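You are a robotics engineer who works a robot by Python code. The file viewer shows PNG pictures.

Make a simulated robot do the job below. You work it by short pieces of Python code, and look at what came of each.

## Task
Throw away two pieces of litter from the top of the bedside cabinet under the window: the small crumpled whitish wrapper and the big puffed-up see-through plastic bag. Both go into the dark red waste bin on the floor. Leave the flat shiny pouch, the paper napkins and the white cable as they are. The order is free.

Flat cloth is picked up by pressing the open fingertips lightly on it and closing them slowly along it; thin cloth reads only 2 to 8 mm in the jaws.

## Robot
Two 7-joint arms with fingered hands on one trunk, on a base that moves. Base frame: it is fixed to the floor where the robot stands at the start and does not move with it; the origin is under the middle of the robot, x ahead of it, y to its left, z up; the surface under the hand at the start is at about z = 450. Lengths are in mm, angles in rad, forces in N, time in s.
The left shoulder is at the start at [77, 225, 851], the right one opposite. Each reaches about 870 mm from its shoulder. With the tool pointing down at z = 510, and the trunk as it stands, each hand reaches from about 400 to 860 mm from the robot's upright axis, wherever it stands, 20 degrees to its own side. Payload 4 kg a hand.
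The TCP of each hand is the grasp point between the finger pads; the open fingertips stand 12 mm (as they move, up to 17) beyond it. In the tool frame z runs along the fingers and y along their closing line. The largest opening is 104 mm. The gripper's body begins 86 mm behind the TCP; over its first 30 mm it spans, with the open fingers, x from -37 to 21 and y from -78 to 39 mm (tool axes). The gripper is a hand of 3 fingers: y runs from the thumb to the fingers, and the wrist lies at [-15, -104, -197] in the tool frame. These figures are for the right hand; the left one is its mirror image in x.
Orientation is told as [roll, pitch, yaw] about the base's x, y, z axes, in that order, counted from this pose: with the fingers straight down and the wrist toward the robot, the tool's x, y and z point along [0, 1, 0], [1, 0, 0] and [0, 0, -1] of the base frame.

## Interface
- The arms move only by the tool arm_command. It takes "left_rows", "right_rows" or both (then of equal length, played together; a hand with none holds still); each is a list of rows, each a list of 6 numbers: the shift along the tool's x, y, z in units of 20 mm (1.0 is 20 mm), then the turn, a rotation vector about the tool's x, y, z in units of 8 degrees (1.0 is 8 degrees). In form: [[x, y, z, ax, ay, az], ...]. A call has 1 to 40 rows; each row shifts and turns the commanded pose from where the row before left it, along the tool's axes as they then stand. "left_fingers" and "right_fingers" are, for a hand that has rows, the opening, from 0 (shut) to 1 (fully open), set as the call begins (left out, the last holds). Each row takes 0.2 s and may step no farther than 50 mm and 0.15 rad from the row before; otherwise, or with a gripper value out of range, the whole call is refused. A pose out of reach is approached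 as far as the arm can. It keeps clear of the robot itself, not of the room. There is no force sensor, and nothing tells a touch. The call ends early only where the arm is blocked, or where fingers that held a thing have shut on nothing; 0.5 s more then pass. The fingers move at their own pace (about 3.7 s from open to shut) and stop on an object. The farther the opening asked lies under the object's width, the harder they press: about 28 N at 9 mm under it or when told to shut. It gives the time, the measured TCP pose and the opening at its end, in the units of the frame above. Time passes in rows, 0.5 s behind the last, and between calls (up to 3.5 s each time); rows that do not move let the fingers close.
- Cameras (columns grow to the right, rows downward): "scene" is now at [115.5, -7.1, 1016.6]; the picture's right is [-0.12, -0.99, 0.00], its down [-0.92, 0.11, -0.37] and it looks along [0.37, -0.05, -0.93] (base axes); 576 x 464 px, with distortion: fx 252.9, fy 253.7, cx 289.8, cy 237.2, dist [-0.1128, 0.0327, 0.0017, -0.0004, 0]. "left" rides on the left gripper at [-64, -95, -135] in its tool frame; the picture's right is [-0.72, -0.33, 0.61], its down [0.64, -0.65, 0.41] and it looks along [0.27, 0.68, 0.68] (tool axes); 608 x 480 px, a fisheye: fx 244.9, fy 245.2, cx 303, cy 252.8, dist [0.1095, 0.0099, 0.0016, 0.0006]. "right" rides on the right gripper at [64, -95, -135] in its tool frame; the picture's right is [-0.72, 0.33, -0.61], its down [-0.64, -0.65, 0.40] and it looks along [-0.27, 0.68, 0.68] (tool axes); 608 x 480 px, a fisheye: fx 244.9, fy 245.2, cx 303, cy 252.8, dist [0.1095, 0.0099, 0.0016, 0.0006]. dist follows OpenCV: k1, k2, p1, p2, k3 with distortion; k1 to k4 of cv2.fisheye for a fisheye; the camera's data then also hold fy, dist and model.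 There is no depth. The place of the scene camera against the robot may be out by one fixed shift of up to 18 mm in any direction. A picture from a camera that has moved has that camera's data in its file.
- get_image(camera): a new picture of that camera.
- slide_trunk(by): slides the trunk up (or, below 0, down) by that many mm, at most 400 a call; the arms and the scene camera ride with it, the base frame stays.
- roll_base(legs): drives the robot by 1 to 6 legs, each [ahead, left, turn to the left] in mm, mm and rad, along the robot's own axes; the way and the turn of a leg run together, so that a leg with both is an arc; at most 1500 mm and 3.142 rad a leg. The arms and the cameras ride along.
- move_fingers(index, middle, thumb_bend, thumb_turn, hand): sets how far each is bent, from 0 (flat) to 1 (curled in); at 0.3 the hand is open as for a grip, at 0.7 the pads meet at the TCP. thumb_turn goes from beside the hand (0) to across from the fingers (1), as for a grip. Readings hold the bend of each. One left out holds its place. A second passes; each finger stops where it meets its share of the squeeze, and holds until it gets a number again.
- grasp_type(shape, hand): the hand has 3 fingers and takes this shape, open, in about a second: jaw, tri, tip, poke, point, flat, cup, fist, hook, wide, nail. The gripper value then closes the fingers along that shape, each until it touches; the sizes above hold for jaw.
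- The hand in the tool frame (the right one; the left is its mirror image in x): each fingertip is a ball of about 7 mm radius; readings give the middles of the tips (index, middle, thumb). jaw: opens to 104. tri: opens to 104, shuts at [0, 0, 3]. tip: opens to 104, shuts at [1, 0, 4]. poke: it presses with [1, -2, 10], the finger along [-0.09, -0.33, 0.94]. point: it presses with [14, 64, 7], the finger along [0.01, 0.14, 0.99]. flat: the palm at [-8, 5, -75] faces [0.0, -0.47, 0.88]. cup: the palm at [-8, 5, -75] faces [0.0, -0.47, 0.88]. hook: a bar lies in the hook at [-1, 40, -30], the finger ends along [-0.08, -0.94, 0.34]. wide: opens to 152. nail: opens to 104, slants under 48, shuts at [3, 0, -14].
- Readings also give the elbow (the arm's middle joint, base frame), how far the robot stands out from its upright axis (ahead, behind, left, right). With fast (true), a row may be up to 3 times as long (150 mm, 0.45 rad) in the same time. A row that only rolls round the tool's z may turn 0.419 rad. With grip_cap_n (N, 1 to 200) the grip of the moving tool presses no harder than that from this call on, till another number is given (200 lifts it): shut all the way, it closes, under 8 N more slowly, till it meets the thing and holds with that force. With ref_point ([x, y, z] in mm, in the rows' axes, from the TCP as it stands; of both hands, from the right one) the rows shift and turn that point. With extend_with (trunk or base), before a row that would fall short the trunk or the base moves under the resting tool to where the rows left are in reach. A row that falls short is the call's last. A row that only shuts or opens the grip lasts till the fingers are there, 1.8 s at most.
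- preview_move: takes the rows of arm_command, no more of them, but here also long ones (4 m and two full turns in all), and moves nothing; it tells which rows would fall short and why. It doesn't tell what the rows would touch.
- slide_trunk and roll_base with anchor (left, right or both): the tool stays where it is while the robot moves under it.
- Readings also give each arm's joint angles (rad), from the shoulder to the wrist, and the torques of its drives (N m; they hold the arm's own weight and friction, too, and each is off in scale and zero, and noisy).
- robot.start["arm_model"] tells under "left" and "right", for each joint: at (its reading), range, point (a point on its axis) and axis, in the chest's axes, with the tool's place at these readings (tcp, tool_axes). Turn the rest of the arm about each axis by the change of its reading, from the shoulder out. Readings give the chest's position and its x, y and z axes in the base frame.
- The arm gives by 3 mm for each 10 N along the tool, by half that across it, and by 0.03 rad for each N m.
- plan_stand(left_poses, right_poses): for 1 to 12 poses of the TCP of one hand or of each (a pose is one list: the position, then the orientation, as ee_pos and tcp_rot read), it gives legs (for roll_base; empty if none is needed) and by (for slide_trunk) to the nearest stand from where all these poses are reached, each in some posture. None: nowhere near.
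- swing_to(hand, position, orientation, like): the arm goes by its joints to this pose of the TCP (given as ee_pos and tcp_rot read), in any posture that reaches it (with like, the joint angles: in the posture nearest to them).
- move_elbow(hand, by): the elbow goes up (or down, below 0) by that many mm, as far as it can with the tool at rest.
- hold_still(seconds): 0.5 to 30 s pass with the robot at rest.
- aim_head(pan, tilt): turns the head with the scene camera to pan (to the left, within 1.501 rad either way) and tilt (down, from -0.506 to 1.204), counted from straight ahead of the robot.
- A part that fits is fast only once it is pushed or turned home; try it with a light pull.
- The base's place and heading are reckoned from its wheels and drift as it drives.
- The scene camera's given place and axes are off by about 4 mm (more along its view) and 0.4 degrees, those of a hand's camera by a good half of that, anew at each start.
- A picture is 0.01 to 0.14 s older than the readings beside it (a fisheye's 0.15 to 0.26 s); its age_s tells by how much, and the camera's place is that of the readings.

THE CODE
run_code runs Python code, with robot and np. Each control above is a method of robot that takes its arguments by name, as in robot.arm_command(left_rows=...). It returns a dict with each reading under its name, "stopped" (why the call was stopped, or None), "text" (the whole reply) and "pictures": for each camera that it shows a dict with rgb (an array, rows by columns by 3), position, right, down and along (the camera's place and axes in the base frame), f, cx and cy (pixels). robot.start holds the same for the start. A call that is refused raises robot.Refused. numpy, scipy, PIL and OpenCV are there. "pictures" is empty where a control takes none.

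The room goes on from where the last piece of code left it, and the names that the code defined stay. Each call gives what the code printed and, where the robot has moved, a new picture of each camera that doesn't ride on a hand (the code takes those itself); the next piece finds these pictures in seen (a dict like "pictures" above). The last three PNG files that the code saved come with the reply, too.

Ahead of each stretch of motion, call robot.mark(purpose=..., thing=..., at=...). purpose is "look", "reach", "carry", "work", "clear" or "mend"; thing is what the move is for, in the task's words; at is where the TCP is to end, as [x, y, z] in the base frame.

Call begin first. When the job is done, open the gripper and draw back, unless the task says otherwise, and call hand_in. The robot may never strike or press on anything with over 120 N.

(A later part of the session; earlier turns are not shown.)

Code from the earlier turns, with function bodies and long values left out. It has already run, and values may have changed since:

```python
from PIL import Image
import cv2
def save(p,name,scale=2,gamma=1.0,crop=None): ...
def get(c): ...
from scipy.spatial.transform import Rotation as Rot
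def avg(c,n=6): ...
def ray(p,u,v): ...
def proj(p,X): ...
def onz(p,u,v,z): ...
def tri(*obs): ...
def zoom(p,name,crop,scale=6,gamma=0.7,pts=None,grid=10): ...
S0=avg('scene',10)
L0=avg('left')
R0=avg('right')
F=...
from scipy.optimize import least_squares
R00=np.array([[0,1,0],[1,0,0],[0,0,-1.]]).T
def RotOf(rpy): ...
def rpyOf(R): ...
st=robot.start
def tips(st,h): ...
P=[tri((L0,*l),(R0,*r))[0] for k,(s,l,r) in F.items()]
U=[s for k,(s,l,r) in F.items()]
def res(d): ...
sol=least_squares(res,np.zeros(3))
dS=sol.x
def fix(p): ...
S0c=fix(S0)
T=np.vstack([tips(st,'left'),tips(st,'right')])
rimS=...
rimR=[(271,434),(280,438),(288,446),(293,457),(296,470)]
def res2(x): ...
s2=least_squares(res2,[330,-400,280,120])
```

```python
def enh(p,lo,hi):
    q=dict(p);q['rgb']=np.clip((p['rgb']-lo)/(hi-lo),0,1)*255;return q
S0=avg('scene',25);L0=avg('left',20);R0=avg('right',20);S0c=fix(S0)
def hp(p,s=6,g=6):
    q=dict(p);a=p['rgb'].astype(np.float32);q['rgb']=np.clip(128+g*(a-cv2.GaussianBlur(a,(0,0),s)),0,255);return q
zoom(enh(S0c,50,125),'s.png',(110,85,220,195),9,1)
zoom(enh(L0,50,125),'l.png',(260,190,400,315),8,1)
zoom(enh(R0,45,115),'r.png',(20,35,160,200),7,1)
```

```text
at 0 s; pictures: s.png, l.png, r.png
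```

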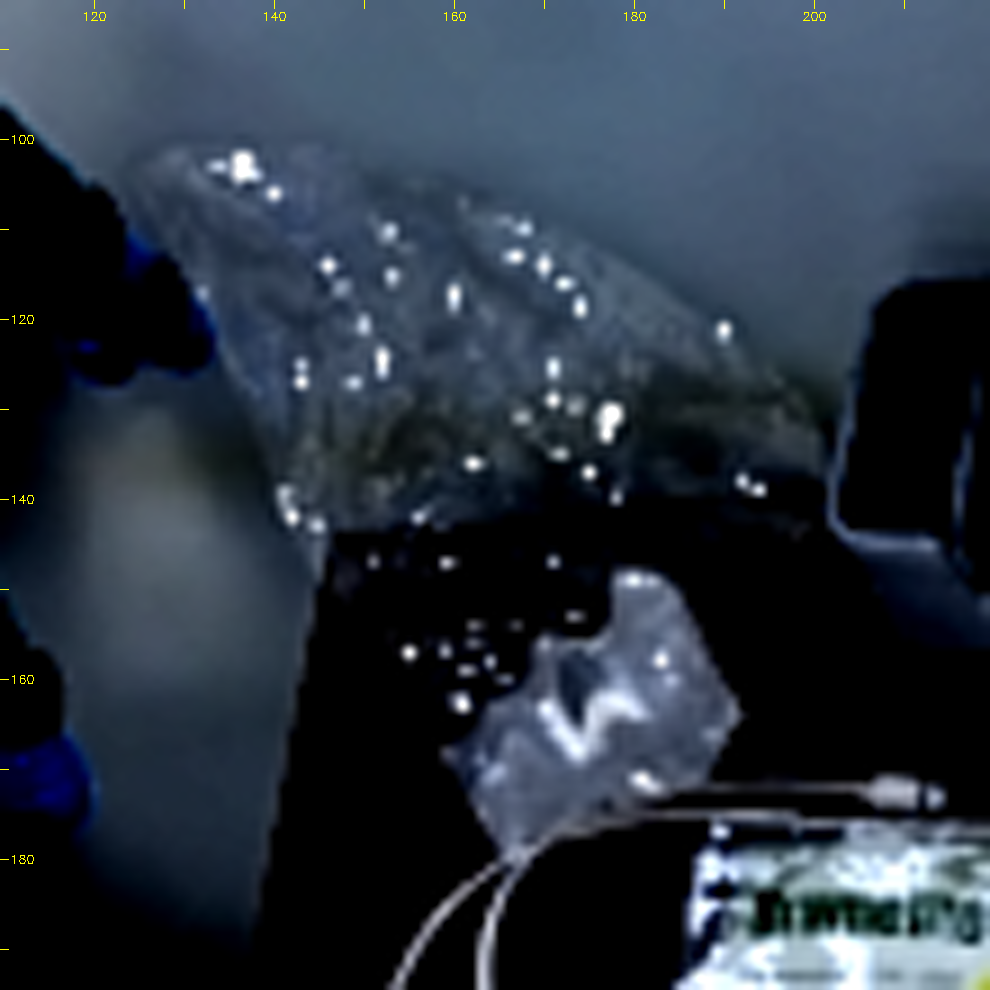

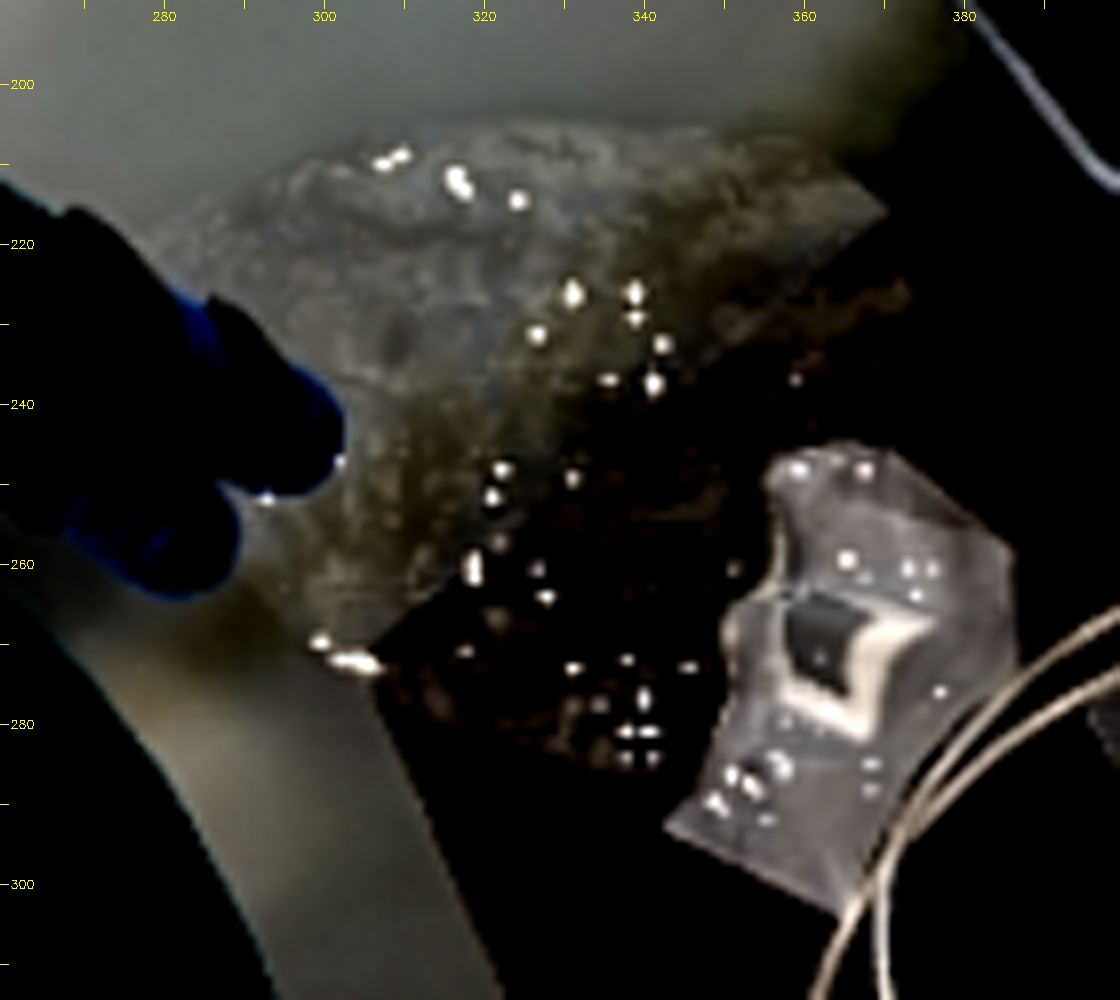

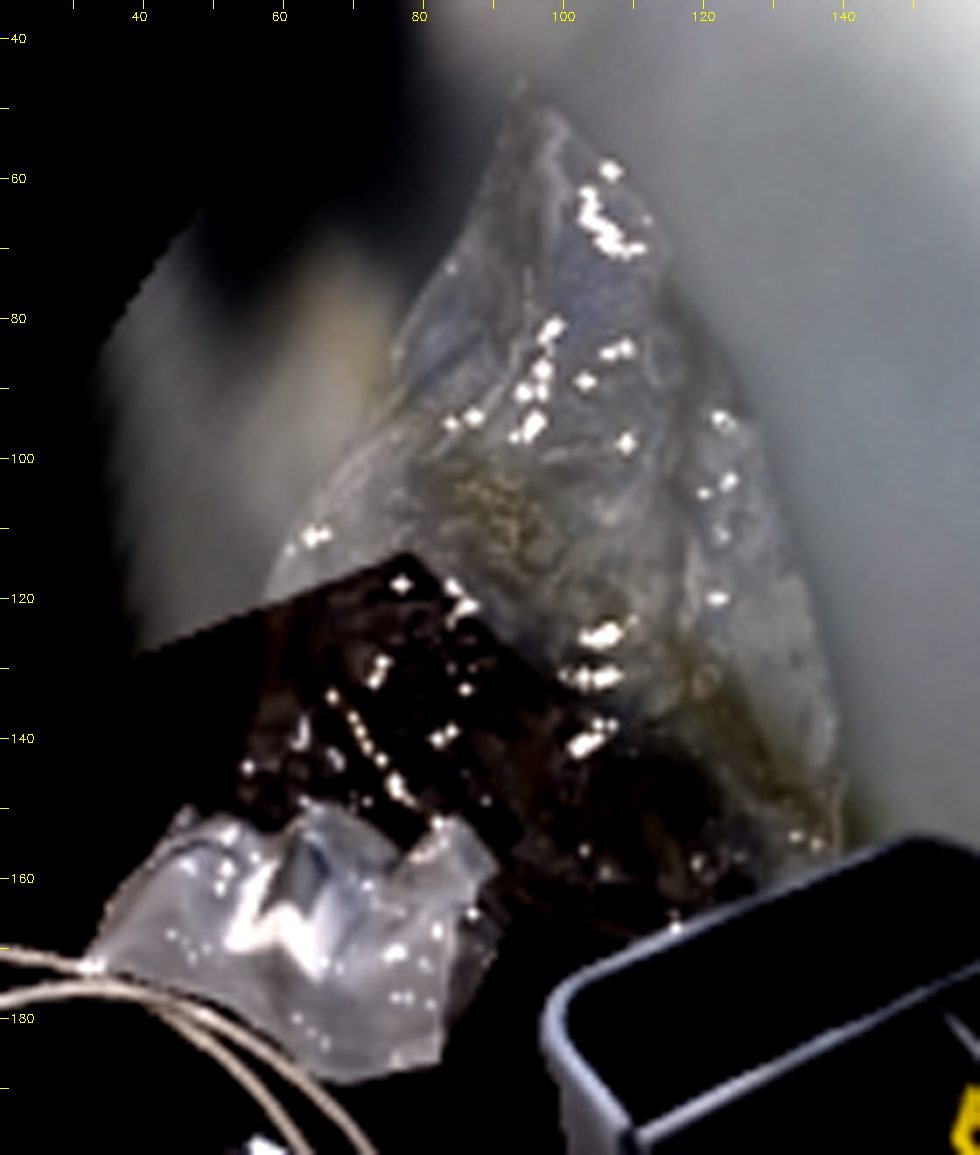

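```python
bagS=[(124,102),(130,100),(144,100),(160,104),(175,111),(190,120),(201,132),(203,140),(199,145),(186,152),(176,162),(163,168),(158,163),(146,152),(141,142),(138,132),(132,118)]
bagL=[(262,218),(279,217),(296,210),(322,204),(358,205),(371,216),(374,228),(367,244),(360,262),(349,275),(343,287),(336,287),(308,278),(297,269),(288,254),(268,238)]
bagR=[(95,45),(103,54),(113,66),(117,78),(128,97),(135,118),(140,140),(141,158),(130,170),(112,170),(92,164),(70,156),(54,149),(54,140),(57,120),(62,109),(75,93),(77,82),(86,67)]
wrS=[(158.5,168),(167,160),(169,155.5),(177,154),(178,148.5),(183,148),(186,152),(192.5,164),(188,172),(178,176),(166,181),(163,176)]
wrL=[(341.5,293),(347,286),(350,274),(350,266),(356,261),(355,248),(360,245),(371,245),(386.5,258),(387.5,273),(377,286),(366,305)]
wrR=[(46,149.5),(58,153),(63,149),(69,150),(78,157),(84,151),(88,153),(93,164),(89,174),(82.5,186.5),(69,189.5),(60,187),(45,178),(31,173),(36,162)]
def inside(p,poly,X):
    m=np.zeros((480*4,608*4),np.uint8);cv2.fillPoly(m,[(np.array(poly)*4).astype(np.int32)],1)
    uv=(proj(p,X)*4).round().astype(int);ok=(uv[:,0]>=0)&(uv[:,0]<2432)&(uv[:,1]>=0)&(uv[:,1]<1920)
    o=np.zeros(len(X),bool);o[ok]=m[uv[ok,1],uv[ok,0]]>0;return o
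G=np.stack(np.meshgrid(np.arange(500,740,2.),np.arange(150,390,2.),np.arange(461,640,4.),indexing='ij'),-1).reshape(-1,3)
hb=inside(S0c,bagS,G)&inside(L0,bagL,G)&inside(R0,bagR,G)
hw=inside(S0c,wrS,G)&inside(L0,wrL,G)&inside(R0,wrR,G)
def slices(hb,hw,zs,name):
    ims=[]
    for z in zs:
        im=np.full((360,360,3),255,np.uint8)
        for h,c in ((hb,(100,150,255)),(hw,(255,120,80))):
            for x,y,_ in G[h&(abs(G[:,2]-z)<1)]:
                cv2.rectangle(im,(int((390-y)*1.5)-1,int((740-x)*1.5)-1),(int((390-y)*1.5)+1,int((740-x)*1.5)+1),c,-1)
        for x in range(500,740,50): cv2.line(im,(0,int((740-x)*1.5)),(360,int((740-x)*1.5)),(150,150,150),1);cv2.putText(im,str(x),(2,int((740-x)*1.5)-2),0,0.35,(0,0,0))
        for y in range(150,390,50): cv2.line(im,(int((390-y)*1.5),0),(int((390-y)*1.5),360),(150,150,150),1);cv2.putText(im,str(y),(int((390-y)*1.5)+2,355),0,0.35,(0,0,0))
        cv2.putText(im,'z=%d'%z,(250,20),0,0.6,(0,0,0));cv2.rectangle(im,(0,0),(359,359),(0,0,0),2);ims.append(im)
    Image.fromarray(np.vstack([np.hstack(ims[i:i+3]) for i in range(0,9,3)])).save(name)
slices(hb,hw,[465,477,489,501,517,533,549,565,585],'h.png')
print('caddy FL',tri((S0c,203,143),(L0,399,213),(R0,98,180)),'BL',tri((S0c,208,117),(L0,374,176),(R0,153,155)))
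print('caddy FR',tri((S0c,259,142),(L0,484,156),(R0,170,257)))
print('glass rim',tri((S0c,277,123),(L0,489,107),(R0,220,258)))
print('curtain',tri((S0c,54,34),(L0,154,198)),tri((S0c,48,42),(L0,151,212)))
print('wall floor left', onz(L0,332,334,70),onz(S0c,133,204,70))
print('window bar',tri((L0,272,26),(R0,297,20)))
```

```text
caddy FL (array([555.7, 155.1, 548.7]), [1.8, 2.0, 2.4]) BL (array([635.4, 141.9, 554.6]), [0.5, 0.8, 0.3])
caddy FR (array([541.4,  22.7, 545. ]), [2.2, 2.7, 0.6])
glass rim (array([566.2, -24. , 577.1]), [0.1, 0.4, 0.5])
curtain (array([631.1, 349.7, 769.7]), [2.4, 2.4]) (array([615.5, 358.7, 766.3]), [2.4, 2.4])
wall floor left [704.68478747 530.85101952  70.        ] [722.97577165 621.04700251  70.        ]
window bar (array([744.9, 104.5, 781.5]), [1.0, 1.0])
at 0 s; pictures: h.png
```

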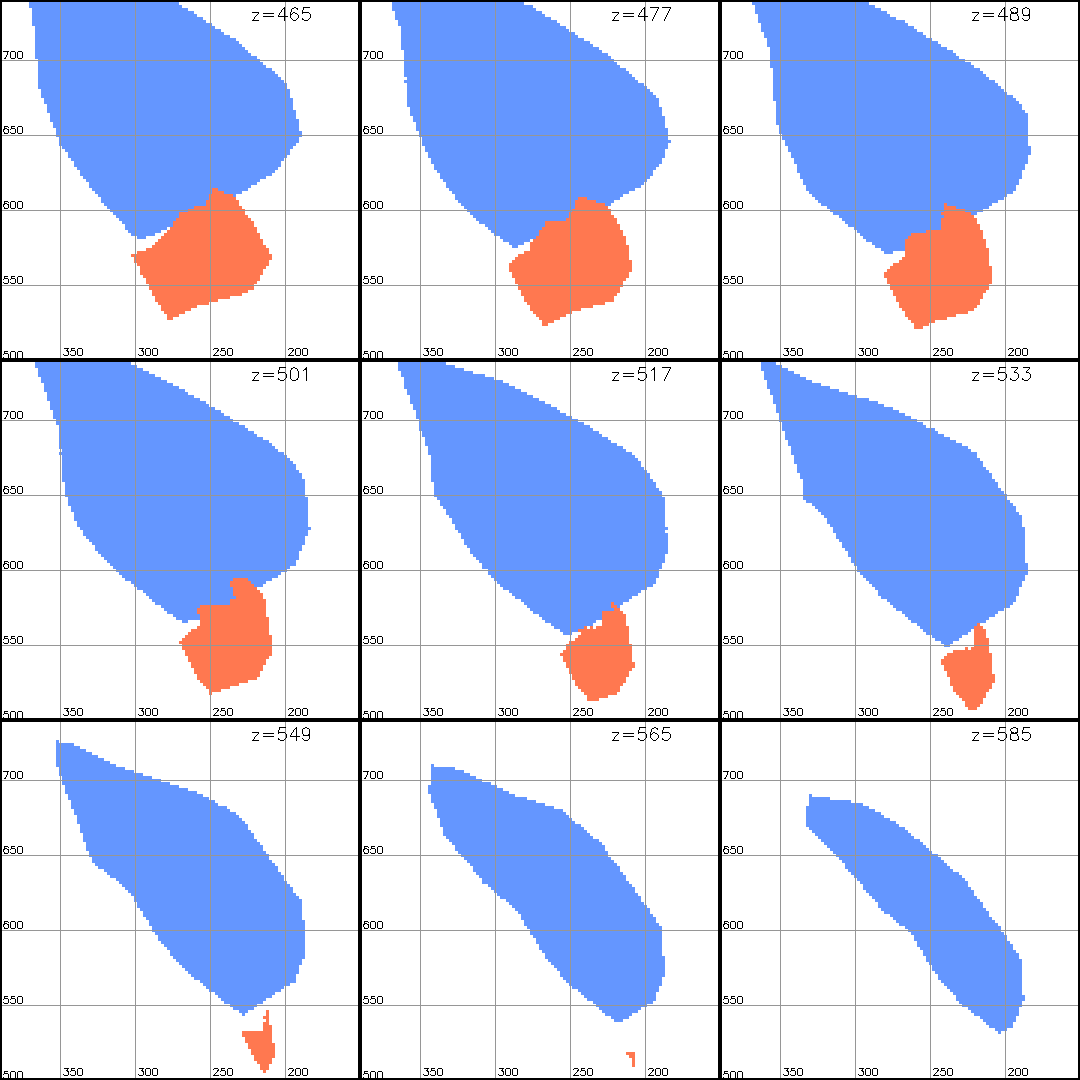

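```python
print('blanket',tri((S0c,100,225),(L0,302,397)))
print('screw',tri((S0c,102,199.5),(L0,197.5,348.5)))
print('mattress low corner',tri((S0c,80,198),(L0,267,378)))
print('mattress top corner',tri((S0c,25,163),(L0,203,369)))
print('wheel L',tri((S0c,221,291),(L0,492,395)))
for z in (0,75,150): print('wheels',onz(S0c,218,300,z).round(),onz(S0c,230,289,z).round(),onz(S0c,351,295,z).round(),onz(S0c,335,278,z).round())
# sill line
def plane(p,uvs):
    D=np.array([ray(p,*u)[1] for u in uvs]);n=np.linalg.svd(D)[2][-1];return n,n@p['position'],(D@n).round(3)
a=plane(L0,[(141,186),(160,157),(195,107),(240,58),(306,0)]);b=plane(R0,[(260,0),(310,48),(370,105),(425,172),(460,218)]);c=plane(S0c,[(50,9),(100,6),(170,0)])
print(a,b,c)
for y in (-100,100,300):
    A=np.array([[q[0][0],q[0][2]] for q in (a,b,c)]);B=np.array([q[1]-q[0][1]*y for q in (a,b,c)]);print(y,np.linalg.lstsq(A,B,rcond=None)[:2])
print(robot.plan_stand(right_poses=[[645,270,540,0,0,0],[565,255,470,0,0,0.45],[335,-370,300,0,0,-0.6]])['text'])
print(robot.plan_stand(left_poses=[[645,270,540,0,0,0],[565,255,470,0,0,0.45],[327,-361,330,0,0,-1.2]])['text'])
zoom(L0,'l.png',(60,320,420,480),3,0.5)
zoom(S0c,'s.png',(0,100,280,360),4,0.4)
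```

```text
blanket (array([491.3, 546.2, 335. ]), [0.3, 0.3])
screw (array([257.7, 114.5, 864.5]), [39.3, 39.3])
mattress low corner (array([539.1, 555.3, 420.6]), [0.3, 0.3])
mattress top corner (array([566.2, 597.2, 550.3]), [1.9, 1.9])
wheel L (array([298.4, 219.4, 112.1]), [7.1, 7.1])
wheels [282. 266.   0.] [320. 217.   0.] [ 238. -259.    0.] [ 314. -207.    0.]
wheels [270. 246.  75.] [305. 201.  75.] [ 229. -239.   75.] [ 299. -192.   75.]
wheels [257. 227. 150.] [290. 184. 150.] [ 220. -220.  150.] [ 284. -176.  150.]
(array([-0.08453144,  0.00524526, -0.99640701]), np.float64(-840.2872531703922), array([ 0.004,  0.002, -0.007, -0.004,  0.006])) (array([0.1838187 , 0.00602714, 0.98294169]), np.float64(892.8987551782702), array([ 0.005, -0.007,  0.001, -0.002,  0.003])) (array([-0.36669218, -0.00570539, -0.93032483]), np.float64(-977.961404051272), array([ 0.   , -0.001,  0.   ]))
-100 (array([677.42472872, 784.13800164]), array([4.95819324]))
100 (array([670.95177958, 785.10163807]), array([11.75481628]))
300 (array([664.47883045, 786.0652745 ]), array([21.44022848]))
legs: [[0.0, 225.0, 0.0]]
by: -100.0
legs: [[-75.0, -75.0, 0.0], [0.0, 0.0, -0.262]]
by: -100.0
at 0 s; pictures: scene, l.png, s.png
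```

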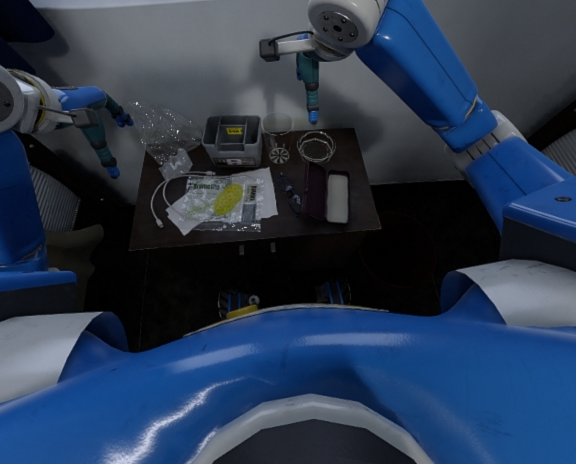

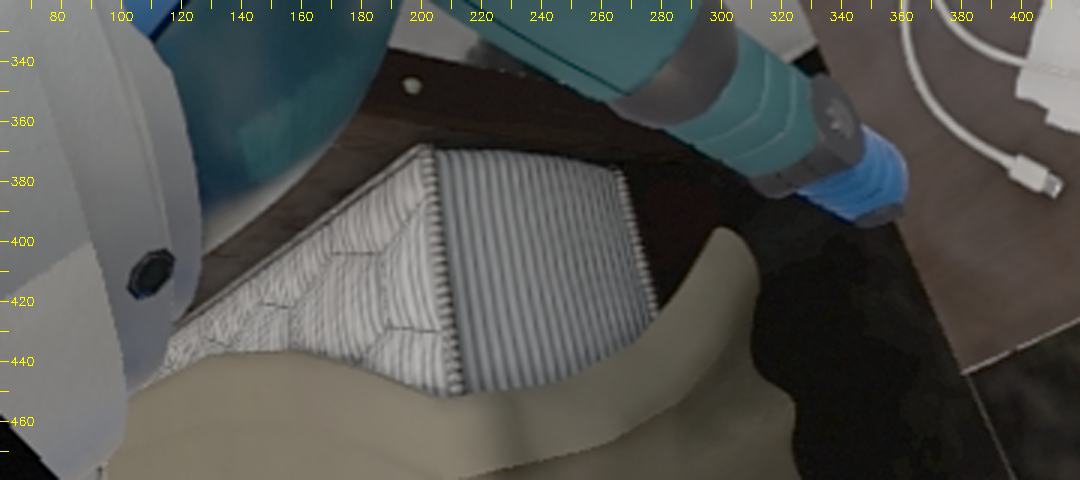

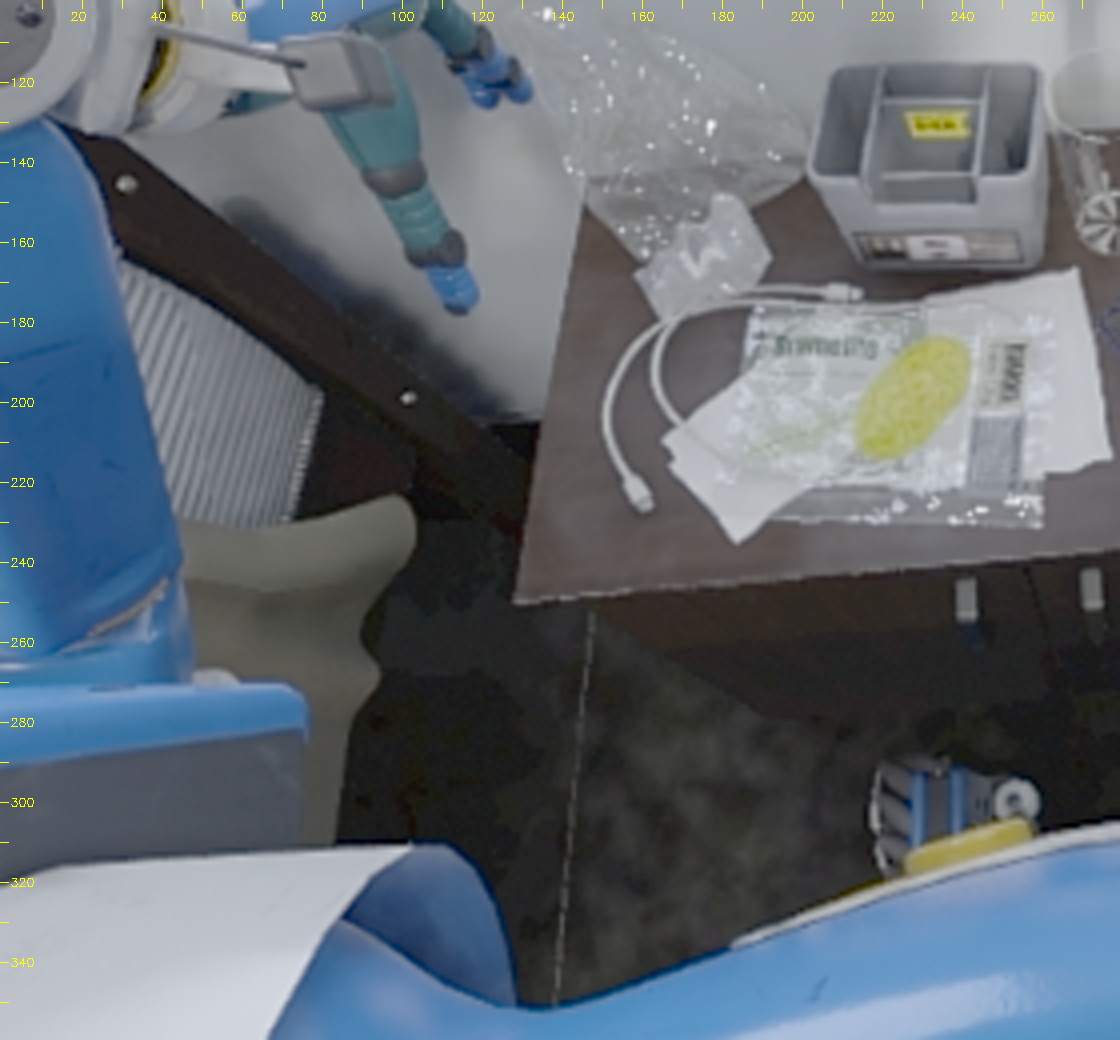

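```python
AM=robot.start['arm_model']
def fk(h,q,chest=np.array([1.3,0,849.9]),CA=None):
    m=AM[h];R=np.eye(3);t=np.zeros(3);pts=[]
    if CA is None: CA=np.array(robot.start['chest axes']).T
    for i in range(7):
        p=np.array(m['point'][i]);a=np.array(m['axis'][i]);a=a/np.linalg.norm(a)
        pts.append(R@p+t)
        Ri=Rot.from_rotvec(a*(q[i]-m['at'][i])).as_matrix()
        t=R@(p-Ri@p)+t;R=R@Ri
    return CA@(R@np.array(m['tcp'])+t)+chest, CA@R@np.array(m['tool_axes']).T, np.array(pts)@CA.T+chest
def ik(h,P,R,q0=None,chest=np.array([1.3,0,849.9]),CA=None):
    m=AM[h];lo,hi=np.array(m['range']).T
    q0=np.clip(np.array(m['at'] if q0 is None else q0),lo+1e-3,hi-1e-3)
    def r(q):
        p,Rq,_=fk(h,q,chest,CA);return np.r_[p-P,300*Rot.from_matrix(Rq@R.T).as_rotvec(),0.5*(q-q0)]
    s=least_squares(r,q0,bounds=(lo,hi));return s.x,np.linalg.norm(s.fun[:6])
print(fk('right',st['right_joint angles'])[0],st['right_ee_pos'])
for by in (0,50,120):
  for P,rpy in [((640,270,530),(0,0,0.6)),((640,270,530),(0,-0.2,0.6)),((640,270,530),(0,0,1.2)),((640,270,530),(0.5,0,0.1)),((568,255,472),(0,0,0.47)),((568,255,472),(0,0,2.0)),((327,-370,320),(0,0,-0.6))]:
    ch=np.array([1.3,by,850])
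    q,e=ik('right',np.array(P),RotOf(rpy),chest=ch);print(by,P,rpy,round(e,1),q.round(2),fk('right',q,ch)[2][[3,5]].round())
for P,rpy in [((327,-361,380),(0,0,-1.3)),((327,-361,380),(0,-0.4,-1.3)),((568,255,472),(0,0,-1.1))]:
    q,e=ik('left',np.array(P),RotOf(rpy));print('L',P,rpy,round(e,1),q.round(2),fk('left',q)[2][[3,5]].round())
def view(p,C,size=260,n=520,lo=20,hi=130):
    C=np.array(C,float);a=C-p['position'];a/=np.linalg.norm(a);r=np.cross(a,[0,0,1]);r/=np.linalg.norm(r);d=np.cross(a,r)
    g=np.linspace(-size/2,size/2,n);X=C+g[None,:,None]*r+g[:,None,None]*d
    uv=proj(p,X.reshape(-1,3)).reshape(n,n,2).astype(np.float32)
    im=cv2.remap(p['rgb'].astype(np.float32),uv[...,0],uv[...,1],cv2.INTER_CUBIC)
    return (np.clip((im-lo)/(hi-lo),0,1)*255).astype(np.uint8)
Image.fromarray(np.hstack([view(p,(630,265,510)) for p in (L0,S0c,R0)])).save('v.png')
```

```text
[500.69901002 -81.57672127 697.82495597] [502.4, -80.2, 695.3]
0 (640, 270, 530) (0, 0, 0.6) 3.5 [ 1.49 -0.37 -1.11  0.19  1.07 -0.75  0.32] [[325. -12. 798.]
 [559. 196. 727.]]
0 (640, 270, 530) (0, -0.2, 0.6) 0.0 [ 1.18 -0.19 -0.92  0.75  0.41 -0.8   0.61] [[346. -83. 729.]
 [532. 178. 703.]]
0 (640, 270, 530) (0, 0, 1.2) 21.9 [ 1.5  -0.28 -1.41  0.19  1.98 -0.76 -0.66] [[342. -33. 799.]
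 [594. 153. 728.]]
0 (640, 270, 530) (0.5, 0, 0.1) 0.0 [ 1.09 -0.19 -0.74  0.77  0.41 -0.84  1.09] [[339. -93. 709.]
 [547. 152. 696.]]
0 (568, 255, 472) (0, 0, 0.47) 0.0 [ 1.06 -0.21 -0.99  0.88  0.36 -1.06  0.79] [[329. -87. 697.]
 [482. 194. 669.]]
0 (568, 255, 472) (0, 0, 2.0) 38.2 [ 1.41 -0.28 -1.46  0.19  2.26 -1.08 -1.53] [[338. -40. 773.]
 [587. 141. 679.]]
0 (327, -370, 320) (0, 0, -0.6) 0.0 [-0.34  1.   -0.58  2.03 -0.14 -1.05  1.61] [[   1. -485.  672.]
 [ 232. -324.  517.]]
50 (640, 270, 530) (0, 0, 0.6) 0.0 [ 1.19 -0.14 -0.82  0.76  0.57 -1.    0.41] [[357. -48. 736.]
 [562. 199. 727.]]
50 (640, 270, 530) (0, -0.2, 0.6) 0.0 [ 1.07 -0.02 -0.94  1.02  0.41 -0.89  0.61] [[356. -91. 704.]
 [532. 178. 703.]]
50 (640, 270, 530) (0, 0, 1.2) 0.0 [ 1.33 -0.24 -0.45  0.33  0.94 -0.96 -0.68] [[356. -15. 777.]
 [616. 167. 727.]]
50 (640, 270, 530) (0.5, 0, 0.1) 0.0 [ 0.97 -0.05 -0.74  1.03  0.41 -0.93  1.06] [[340. -93. 679.]
 [547. 152. 696.]]
50 (568, 255, 472) (0, 0, 0.47) 0.0 [ 0.97 -0.04 -1.01  1.13  0.36 -1.14  0.79] [[337. -93. 675.]
 [482. 194. 669.]]
50 (568, 255, 472) (0, 0, 2.0) 16.3 [ 1.38 -0.22 -1.34  0.19  2.13 -1.17 -1.58] [[349.  -7. 770.]
 [608. 157. 674.]]
50 (327, -370, 320) (0, 0, -0.6) 0.0 [-0.47  0.91 -0.32  1.96 -0.05 -0.91  1.37] [[ -37. -417.  666.]
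 [ 232. -324.  517.]]
120 (640, 270, 530) (0, 0, 0.6) 0.0 [ 1.05  0.08 -0.84  1.09  0.59 -1.1   0.42] [[364. -54. 705.]
 [562. 199. 727.]]
120 (640, 270, 530) (0, -0.2, 0.6) 0.0 [ 0.96  0.17 -0.92  1.28  0.45 -0.94  0.57] [[355. -90. 683.]
 [532. 178. 703.]]
120 (640, 270, 530) (0, 0, 1.2) 0.0 [ 1.08  0.   -0.6   0.84  0.96 -1.11 -0.53] [[365. -33. 715.]
 [616. 167. 727.]]
120 (640, 270, 530) (0.5, 0, 0.1) 0.0 [ 0.85  0.11 -0.71  1.26  0.46 -1.    1.  ] [[332. -83. 653.]
 [547. 152. 696.]]
120 (568, 255, 472) (0, 0, 0.47) 0.0 [ 0.87  0.16 -0.99  1.39  0.39 -1.19  0.76] [[335. -91. 656.]
 [482. 194. 669.]]
120 (568, 255, 472) (0, 0, 2.0) 0.0 [ 1.08 -0.11 -0.45  0.57  1.11 -1.43 -1.47] [[355.  -1. 714.]
 [625. 166. 669.]]
120 (327, -370, 320) (0, 0, -0.6) 0.0 [-0.53  0.83 -0.08  1.83  0.15 -0.76  1.05] [[ -57. -332.  658.]
 [ 232. -324.  517.]]
L (327, -361, 380) (0, 0, -1.3) 0.0 [ 0.75 -0.4  -1.25  0.92  0.5  -0.82  0.14] [[ 245.   52.  637.]
 [ 314. -256.  577.]]
L (327, -361, 380) (0, -0.4, -1.3) 0.0 [ 0.38 -0.27 -1.13  1.12  0.36 -0.46 -0.16] [[ 183.  106.  573.]
 [ 295. -190.  521.]]
L (568, 255, 472) (0, 0, -1.1) 0.0 [ 0.38  0.5  -0.01  1.5   1.05 -1.49 -0.95] [[220. 368. 603.]
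 [534. 355. 669.]]
at 0 s; pictures: v.png
```

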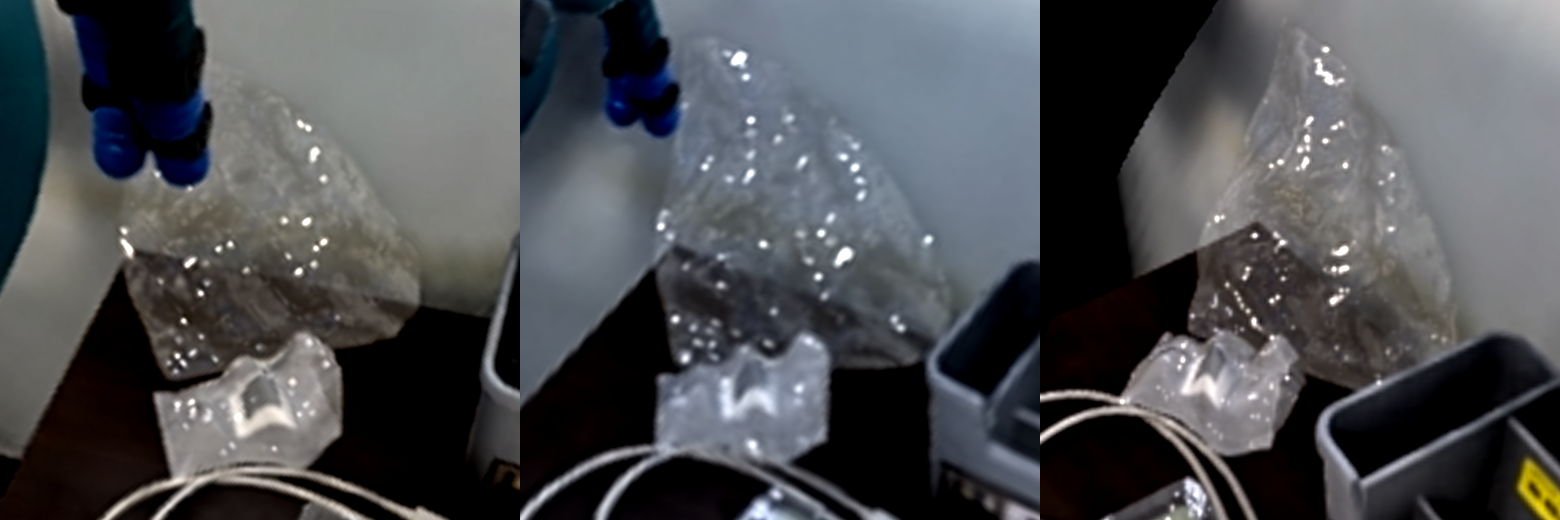

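```python
print('screw',tri((S0c,31,146),(L0,197.5,348.5)))
for uv in [(54,34),(48,41),(30,43),(10,41),(35,72),(20,68)]: print('curtain',uv,onz(S0c,*uv,768).round())
for uv in [(104,232),(90,255),(95,268),(88,280),(84,310)]: print('blanket',uv,onz(S0c,*uv,335).round(),onz(S0c,*uv,280).round())
for uv in [(211,450),(170,440),(130,438),(100,455)]: print('blanket top',uv,onz(L0,*uv,560).round())
def pose(r,h): return np.array(r[h+'_ee_pos'],float),RotOf(r[h+'_tcp_rot'])
from scipy.spatial.transform import Slerp
from scipy.interpolate import CubicSpline, PchipInterpolator
def path(ps,vmax=40,wmax=0.12,n=None,ease=True):
    # smooth path through the poses ps=[(P,R),...]; returns list of poses
    Ps=np.array([p for p,_ in ps],float);R0_=ps[0][1]
    Rs=Rot.from_matrix(np.array([R for _,R in ps]))
    seg=[max(np.linalg.norm(Ps[i+1]-Ps[i])/vmax,(Rs[i].inv()*Rs[i+1]).magnitude()/wmax,1e-3) for i in range(len(ps)-1)]
    s=np.r_[0,np.cumsum(seg)];f=PchipInterpolator(s,Ps);sl=Slerp(s,Rs)
    if n is None: n=int(np.ceil(s[-1]))+(2 if ease else 0)
    w=np.ones(n)
    if ease and n>=4: w[0]=w[-1]=0.35;w[1]=w[-2]=0.75
    t=np.clip(np.cumsum(w)/w.sum()*s[-1],0,s[-1])
    return [ps[0]]+[(f(x),sl(x).as_matrix()) for x in t]
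def rows(pp):
    out=[]
    for (P0,Ra),(P1,Rb) in zip(pp[:-1],pp[1:]):
        out.append([float(v) for v in np.r_[Ra.T@(P1-P0)/20,np.degrees(Rot.from_matrix(Ra.T@Rb).as_rotvec())/8]])
    return out
def show(r,hs=('left','right')):
    print('stopped',r['stopped'],'t',r['clock'],'base',r['robot x, y, heading'],'chest',r['chest position'],'out',r['stands out'])
    for h in hs: print(h,r[h+'_ee_pos'],r[h+'_tcp_rot'],'w',r[h+'_grip_width'],'bend',r[h+'_bend'],'elbow',r[h+'_elbow'],'q',r[h+'_joint angles'],'tips',r[h+'_fingertips'])
cur=st
for P,y in [((490,400,730),-0.9),((500,400,720),-0.6),((500,400,740),-1.1)]:
    pp=path([pose(cur,'left'),(np.array(P),RotOf([0,0,y]))])
    print(robot.preview_move(left_rows=rows(pp))['text'])
    q=np.array(cur['left_joint angles'])
    for a,b in pp: q,e=ik('left',a,b,q)
    print(q.round(2),e,fk('left',q)[2][[3,5]].round())
```

```text
screw (array([582.3, 554.2, 585. ]), [0.9, 0.9])
curtain (54, 34) [634. 349. 768.]
curtain (48, 41) [615. 354. 768.]
curtain (30, 43) [611. 381. 768.]
curtain (10, 41) [618. 413. 768.]
curtain (35, 72) [535. 353. 768.]
curtain (20, 68) [547. 379. 768.]
blanket (104, 232) [466. 528. 335.] [494. 572. 280.]
blanket (90, 255) [396. 562. 335.] [419. 608. 280.]
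blanket (95, 268) [354. 539. 335.] [373. 583. 280.]
blanket (88, 280) [320. 555. 335.] [337. 600. 280.]
blanket (84, 310) [237. 553. 335.] [247. 598. 280.]
blanket top (211, 450) [416. 589. 560.]
blanket top (170, 440) [465. 732. 560.]
blanket top (130, 438) [522. 979. 560.]
blanket top (100, 455) [ 531. 1318.  560.]
every row is in reach
left fingertips at the last pose, as now bent (base frame): [[520.0, 351.0, 729.0], [534.0, 361.0, 728.0], [452.0, 446.0, 730.0]]
[ 0.46  0.87  0.43  1.76  1.39 -1.96 -0.58] 0.0001034288511387159 [[218. 465. 693.]
 [437. 491. 927.]]
every row is in reach
left fingertips at the last pose, as now bent (base frame): [[543.0, 363.0, 719.0], [554.0, 376.0, 718.0], [450.0, 434.0, 720.0]]
[ 0.4   0.85  0.43  1.87  1.23 -1.87 -0.34] 0.00010723542500689289 [[206. 463. 680.]
 [422. 471. 917.]]
every row is in reach
left fingertips at the last pose, as now bent (base frame): [[520.0, 346.0, 739.0], [536.0, 353.0, 738.0], [473.0, 453.0, 740.0]]
[ 0.54  0.91  0.35  1.63  1.48 -2.01 -0.74] 0.00012473073284732547 [[237. 467. 715.]
 [466. 500. 937.]]
at 0 s; pictures: scene
```

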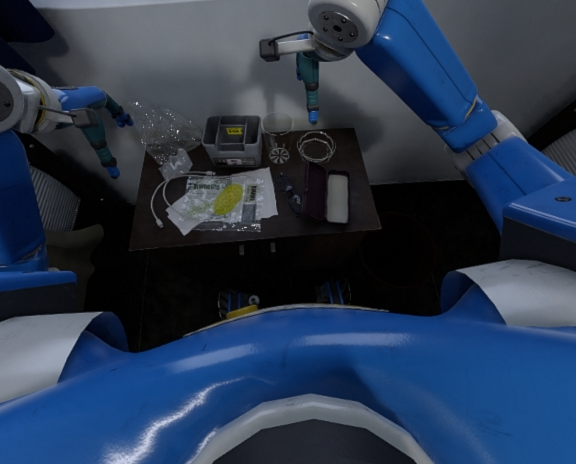

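```python
def sim(h,pp,r,dch=np.zeros(3),every=0):
    q=np.array(r[h+'_joint angles']);ch=np.array(r['chest position'])+dch;CA=np.array(r['chest axes']).T;emax=0
    for i,(a,b) in enumerate(pp):
        q,e=ik(h,a,b,q,ch,CA);emax=max(e,emax)
        if every and i%every==0: print('  ',a.round(),q.round(2),fk(h,q,ch,CA)[2][[3,5]].round().tolist())
    print(h,'q',q.round(2),'err',round(emax,1),'elbow,wrist',fk(h,q,ch,CA)[2][[3,5]].round().tolist());return q
for P,rpy in [((410,410,690),(0,0,-0.5)),((420,420,700),(0,0,-0.8)),((420,430,710),(0,-0.15,-0.6))]:
    pp=path([pose(cur,'left'),(np.array(P),RotOf(rpy))])
    print(robot.preview_move(left_rows=rows(pp))['text']);sim('left',pp,cur)
for P,rpy in [((600,60,650),(-0.35,0,1.3)),((590,60,650),(-0.2,0,1.1))]:
    pp=path([pose(cur,'right'),(np.array(P),RotOf(rpy))])
    R=RotOf(rpy);print(R.T.round(2),'cam',(P+R@[64,-95,-135]).round())
    print(robot.preview_move(right_rows=rows(pp))['text']);sim('right',pp,cur,every=3)
```

```text
every row is in reach
left fingertips at the last pose, as now bent (base frame): [[457.0, 377.0, 689.0], [466.0, 392.0, 688.0], [357.0, 439.0, 690.0]]
left q [ 0.1   0.77  0.66  2.15  1.26 -1.91 -0.27] err 0.0 elbow,wrist [[124.0, 459.0, 637.0], [326.0, 473.0, 887.0]]
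every row is in reach
left fingertips at the last pose, as now bent (base frame): [[455.0, 375.0, 699.0], [468.0, 386.0, 698.0], [378.0, 463.0, 700.0]]
left q [ 0.19  0.83  0.63  1.97  1.42 -1.97 -0.53] err 0.0 elbow,wrist [[149.0, 468.0, 656.0], [358.0, 505.0, 897.0]]
every row is in reach
left fingertips at the last pose, as now bent (base frame): [[463.0, 393.0, 718.0], [474.0, 406.0, 717.0], [371.0, 463.0, 701.0]]
left q [ 0.13  0.75  0.76  2.04  1.38 -1.87 -0.44] err 0.0 elbow,wrist [[130.0, 457.0, 637.0], [319.0, 517.0, 889.0]]
[[-0.91  0.25 -0.34]
 [ 0.27  0.96 -0.  ]
 [ 0.33 -0.09 -0.94]] cam [472.  -3. 755.]
every row is in reach
right fingertips at the last pose, as now bent (base frame): [[611.0, 116.0, 646.0], [627.0, 113.0, 651.0], [585.0, 2.0, 649.0]]
   [502. -80. 695.] [ 0.87  0.6  -0.57  2.21  0.62 -2.    1.07] [[339.0, -351.0, 707.0], [398.0, -96.0, 893.0]]
   [519. -56. 688.] [ 0.89  0.6  -0.62  2.16  0.63 -1.84  0.89] [[343.0, -349.0, 713.0], [412.0, -85.0, 882.0]]
   [543. -22. 676.] [ 0.93  0.59 -0.69  2.05  0.68 -1.62  0.6 ] [[351.0, -342.0, 720.0], [438.0, -70.0, 867.0]]
   [567.  13. 665.] [ 0.98  0.56 -0.75  1.91  0.76 -1.43  0.28] [[360.0, -329.0, 729.0], [469.0, -54.0, 855.0]]
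   [591.  47. 654.] [ 1.05  0.51 -0.8   1.74  0.9  -1.26 -0.09] [[373.0, -308.0, 740.0], [506.0, -35.0, 844.0]]
right q [ 1.07  0.49 -0.82  1.66  0.96 -1.22 -0.24] err 0.0 elbow,wrist [[377.0, -298.0, 744.0], [521.0, -26.0, 840.0]]
[[-0.87  0.44 -0.2 ]
 [ 0.45  0.89  0.  ]
 [ 0.18 -0.09 -0.98]] cam [467.  16. 770.]
every row is in reach
right fingertips at the last pose, as now bent (base frame): [[612.0, 113.0, 647.0], [627.0, 106.0, 650.0], [564.0, 6.0, 649.0]]
   [502. -80. 695.] [ 0.87  0.6  -0.57  2.21  0.62 -2.    1.07] [[339.0, -351.0, 707.0], [398.0, -96.0, 893.0]]
   [520. -51. 686.] [ 0.89  0.59 -0.62  2.14  0.65 -1.84  0.89] [[344.0, -345.0, 711.0], [417.0, -83.0, 882.0]]
   [546. -10. 673.] [ 0.94  0.55 -0.68  1.99  0.71 -1.62  0.59] [[354.0, -331.0, 718.0], [450.0, -64.0, 867.0]]
   [572.  31. 659.] [ 1.    0.5  -0.74  1.81  0.82 -1.43  0.25] [[366.0, -309.0, 727.0], [490.0, -41.0, 854.0]]
   [590.  60. 650.] [ 1.06  0.44 -0.77  1.65  0.93 -1.32 -0.02] [[376.0, -287.0, 736.0], [521.0, -22.0, 846.0]]
right q [ 1.06  0.44 -0.77  1.65  0.93 -1.32 -0.02] err 0.0 elbow,wrist [[376.0, -287.0, 736.0], [521.0, -22.0, 846.0]]
at 0 s; pictures: scene
```

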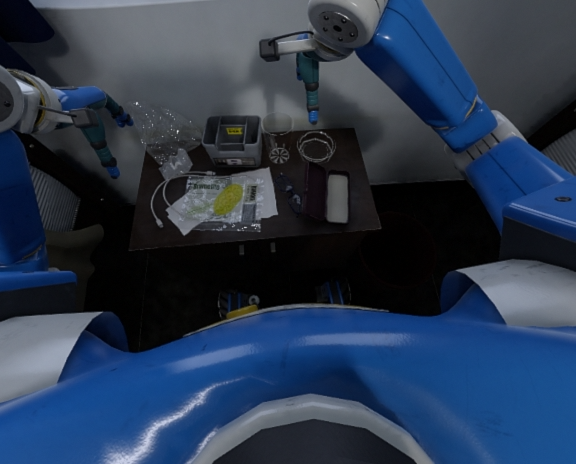

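```python
PL=np.array([415,410,745.]);RL=RotOf([0,-0.05,-0.8])
PR=np.array([600,60,650.]);RR=RotOf([-0.3,0,1.15])
n=12
ppl=path([pose(cur,'left'),(PL,RL)],n=n);ppr=path([pose(cur,'right'),(PR,RR)],n=n)
sim('left',ppl,cur)
pv=robot.preview_move(left_rows=rows(ppl),right_rows=rows(ppr));print(pv['text'])
if 'every row is in reach' in pv['text']:
    robot.mark(purpose='reach',thing='the big puffed-up see-through plastic bag',at=PR.tolist())
    cur=robot.arm_command(left_rows=rows(ppl),right_rows=rows(ppr));show(cur)
    S1=fix(avg('scene',15));L1=avg('left',12);R1=avg('right',12)
    save(L1,'l.png',2,0.7);save(R1,'r.png',2,0.7)
    Image.fromarray(np.hstack([view(p,(630,265,510)) for p in (L1,S1,R1)])).save('v.png')
```

```text
left q [ 0.26  0.87  0.67  1.99  1.51 -2.01 -0.43] err 0.0 elbow,wrist [[165.0, 476.0, 673.0], [346.0, 502.0, 937.0]]
every row is in reach
left fingertips at the last pose, as now bent (base frame): [[450.0, 365.0, 747.0], [463.0, 376.0, 746.0], [373.0, 453.0, 742.0]]
right fingertips at the last pose, as now bent (base frame): [[619.0, 114.0, 647.0], [635.0, 108.0, 651.0], [577.0, 5.0, 649.0]]
stopped None t 3.8 base [-3.3, -1.8, 0.001] chest [3.2, 1.2, 849.8] out [644.0, 305.0, 590.0, 371.0]
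left [413.6, 409.1, 747.5] [-0.004, -0.054, -0.795] w 103.9 bend [0.3, 0.3, 0.3, 0.97] elbow [102.5, 517.9, 727.9] q [0.042, 1.115, 0.621, 1.995, 1.705, -1.709, -0.424] tips [[-5.4, 58.3, 3.7], [10.6, 59.4, 4.2], [0.2, -58.6, 2.2]]
right [598.4, 60.2, 651.2] [-0.303, 0.002, 1.153] w 103.9 bend [0.3, 0.3, 0.3, 0.97] elbow [384.3, -300.8, 765.1] q [1.136, 0.522, -0.894, 1.684, 0.944, -1.223, -0.01] tips [[5.6, 57.8, 2.7], [-10.5, 59.0, 3.7], [0.1, -58.5, 2.2]]
at 4 s; pictures: scene, l.png, r.png, v.png
```

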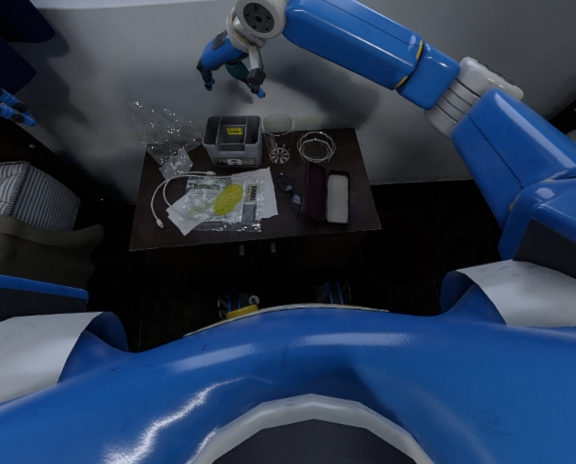

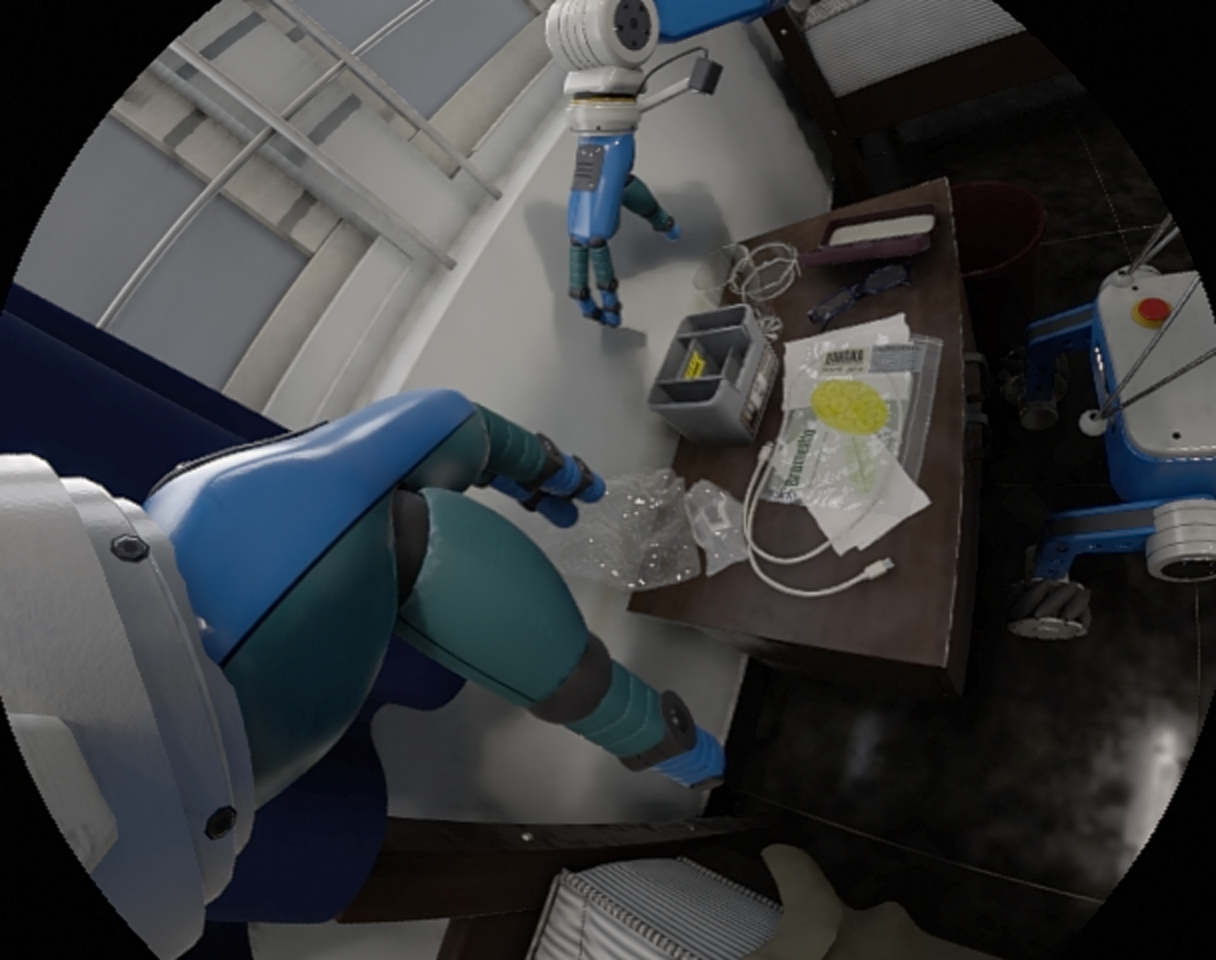

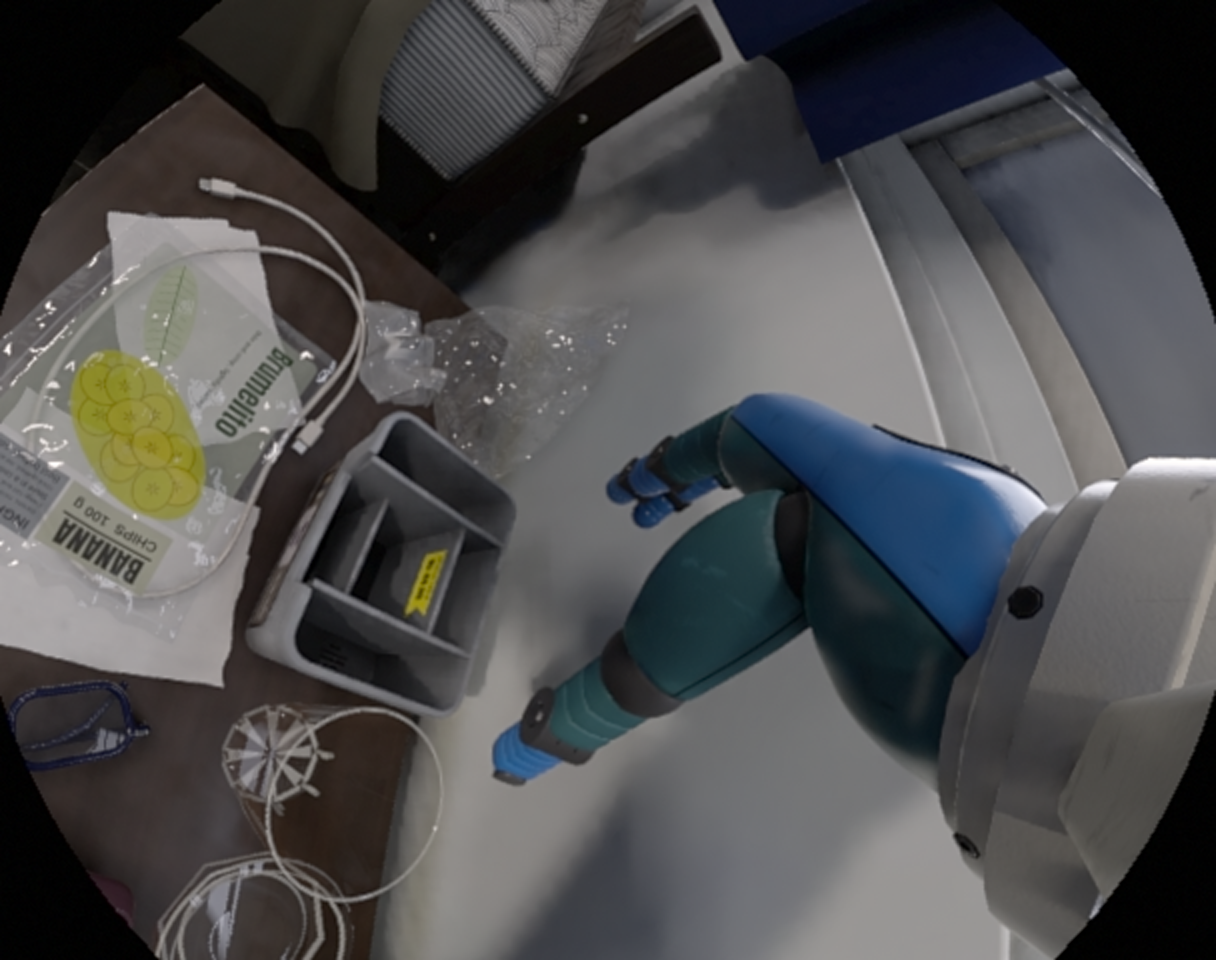

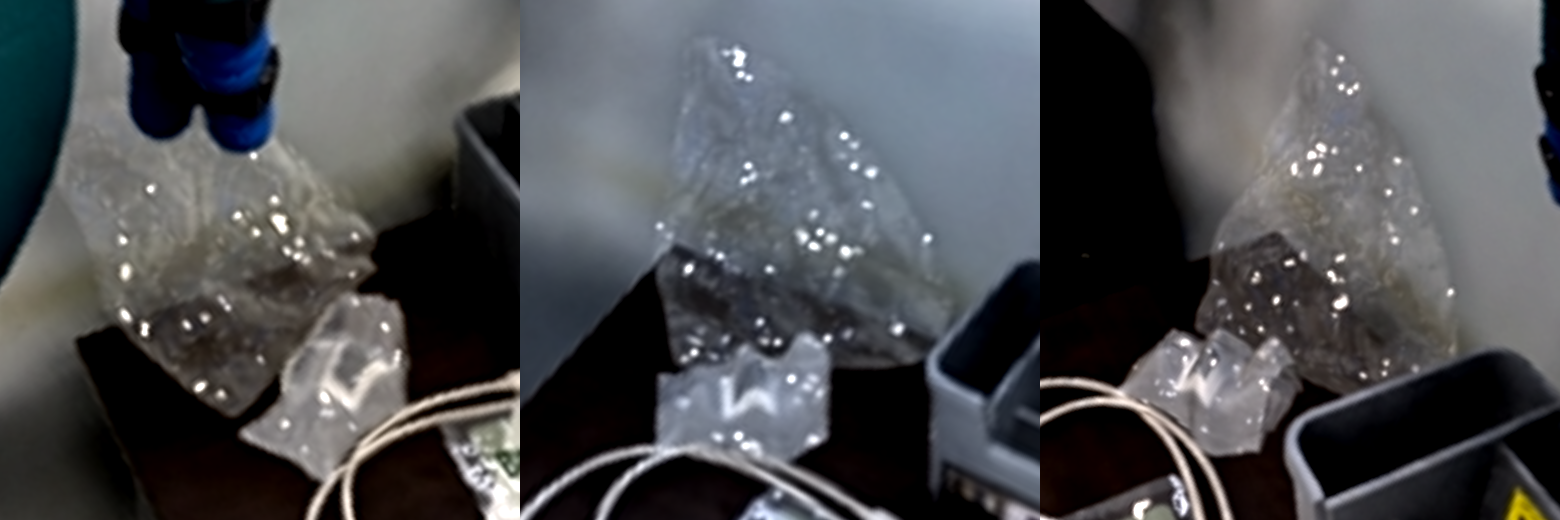

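```python
zoom(enh(L1,10,135),'l.png',(255,220,385,315),9,0.8)
zoom(enh(R1,10,135),'r.png',(170,135,325,250),8,0.8)
zoom(L1,'b.png',(440,70,560,200),6,0.4,pts=[[327+127*np.cos(a),-361+127*np.sin(a),280] for a in np.arange(0,6.28,0.4)])
```

```text
at 4 s; pictures: l.png, r.png, b.png
```

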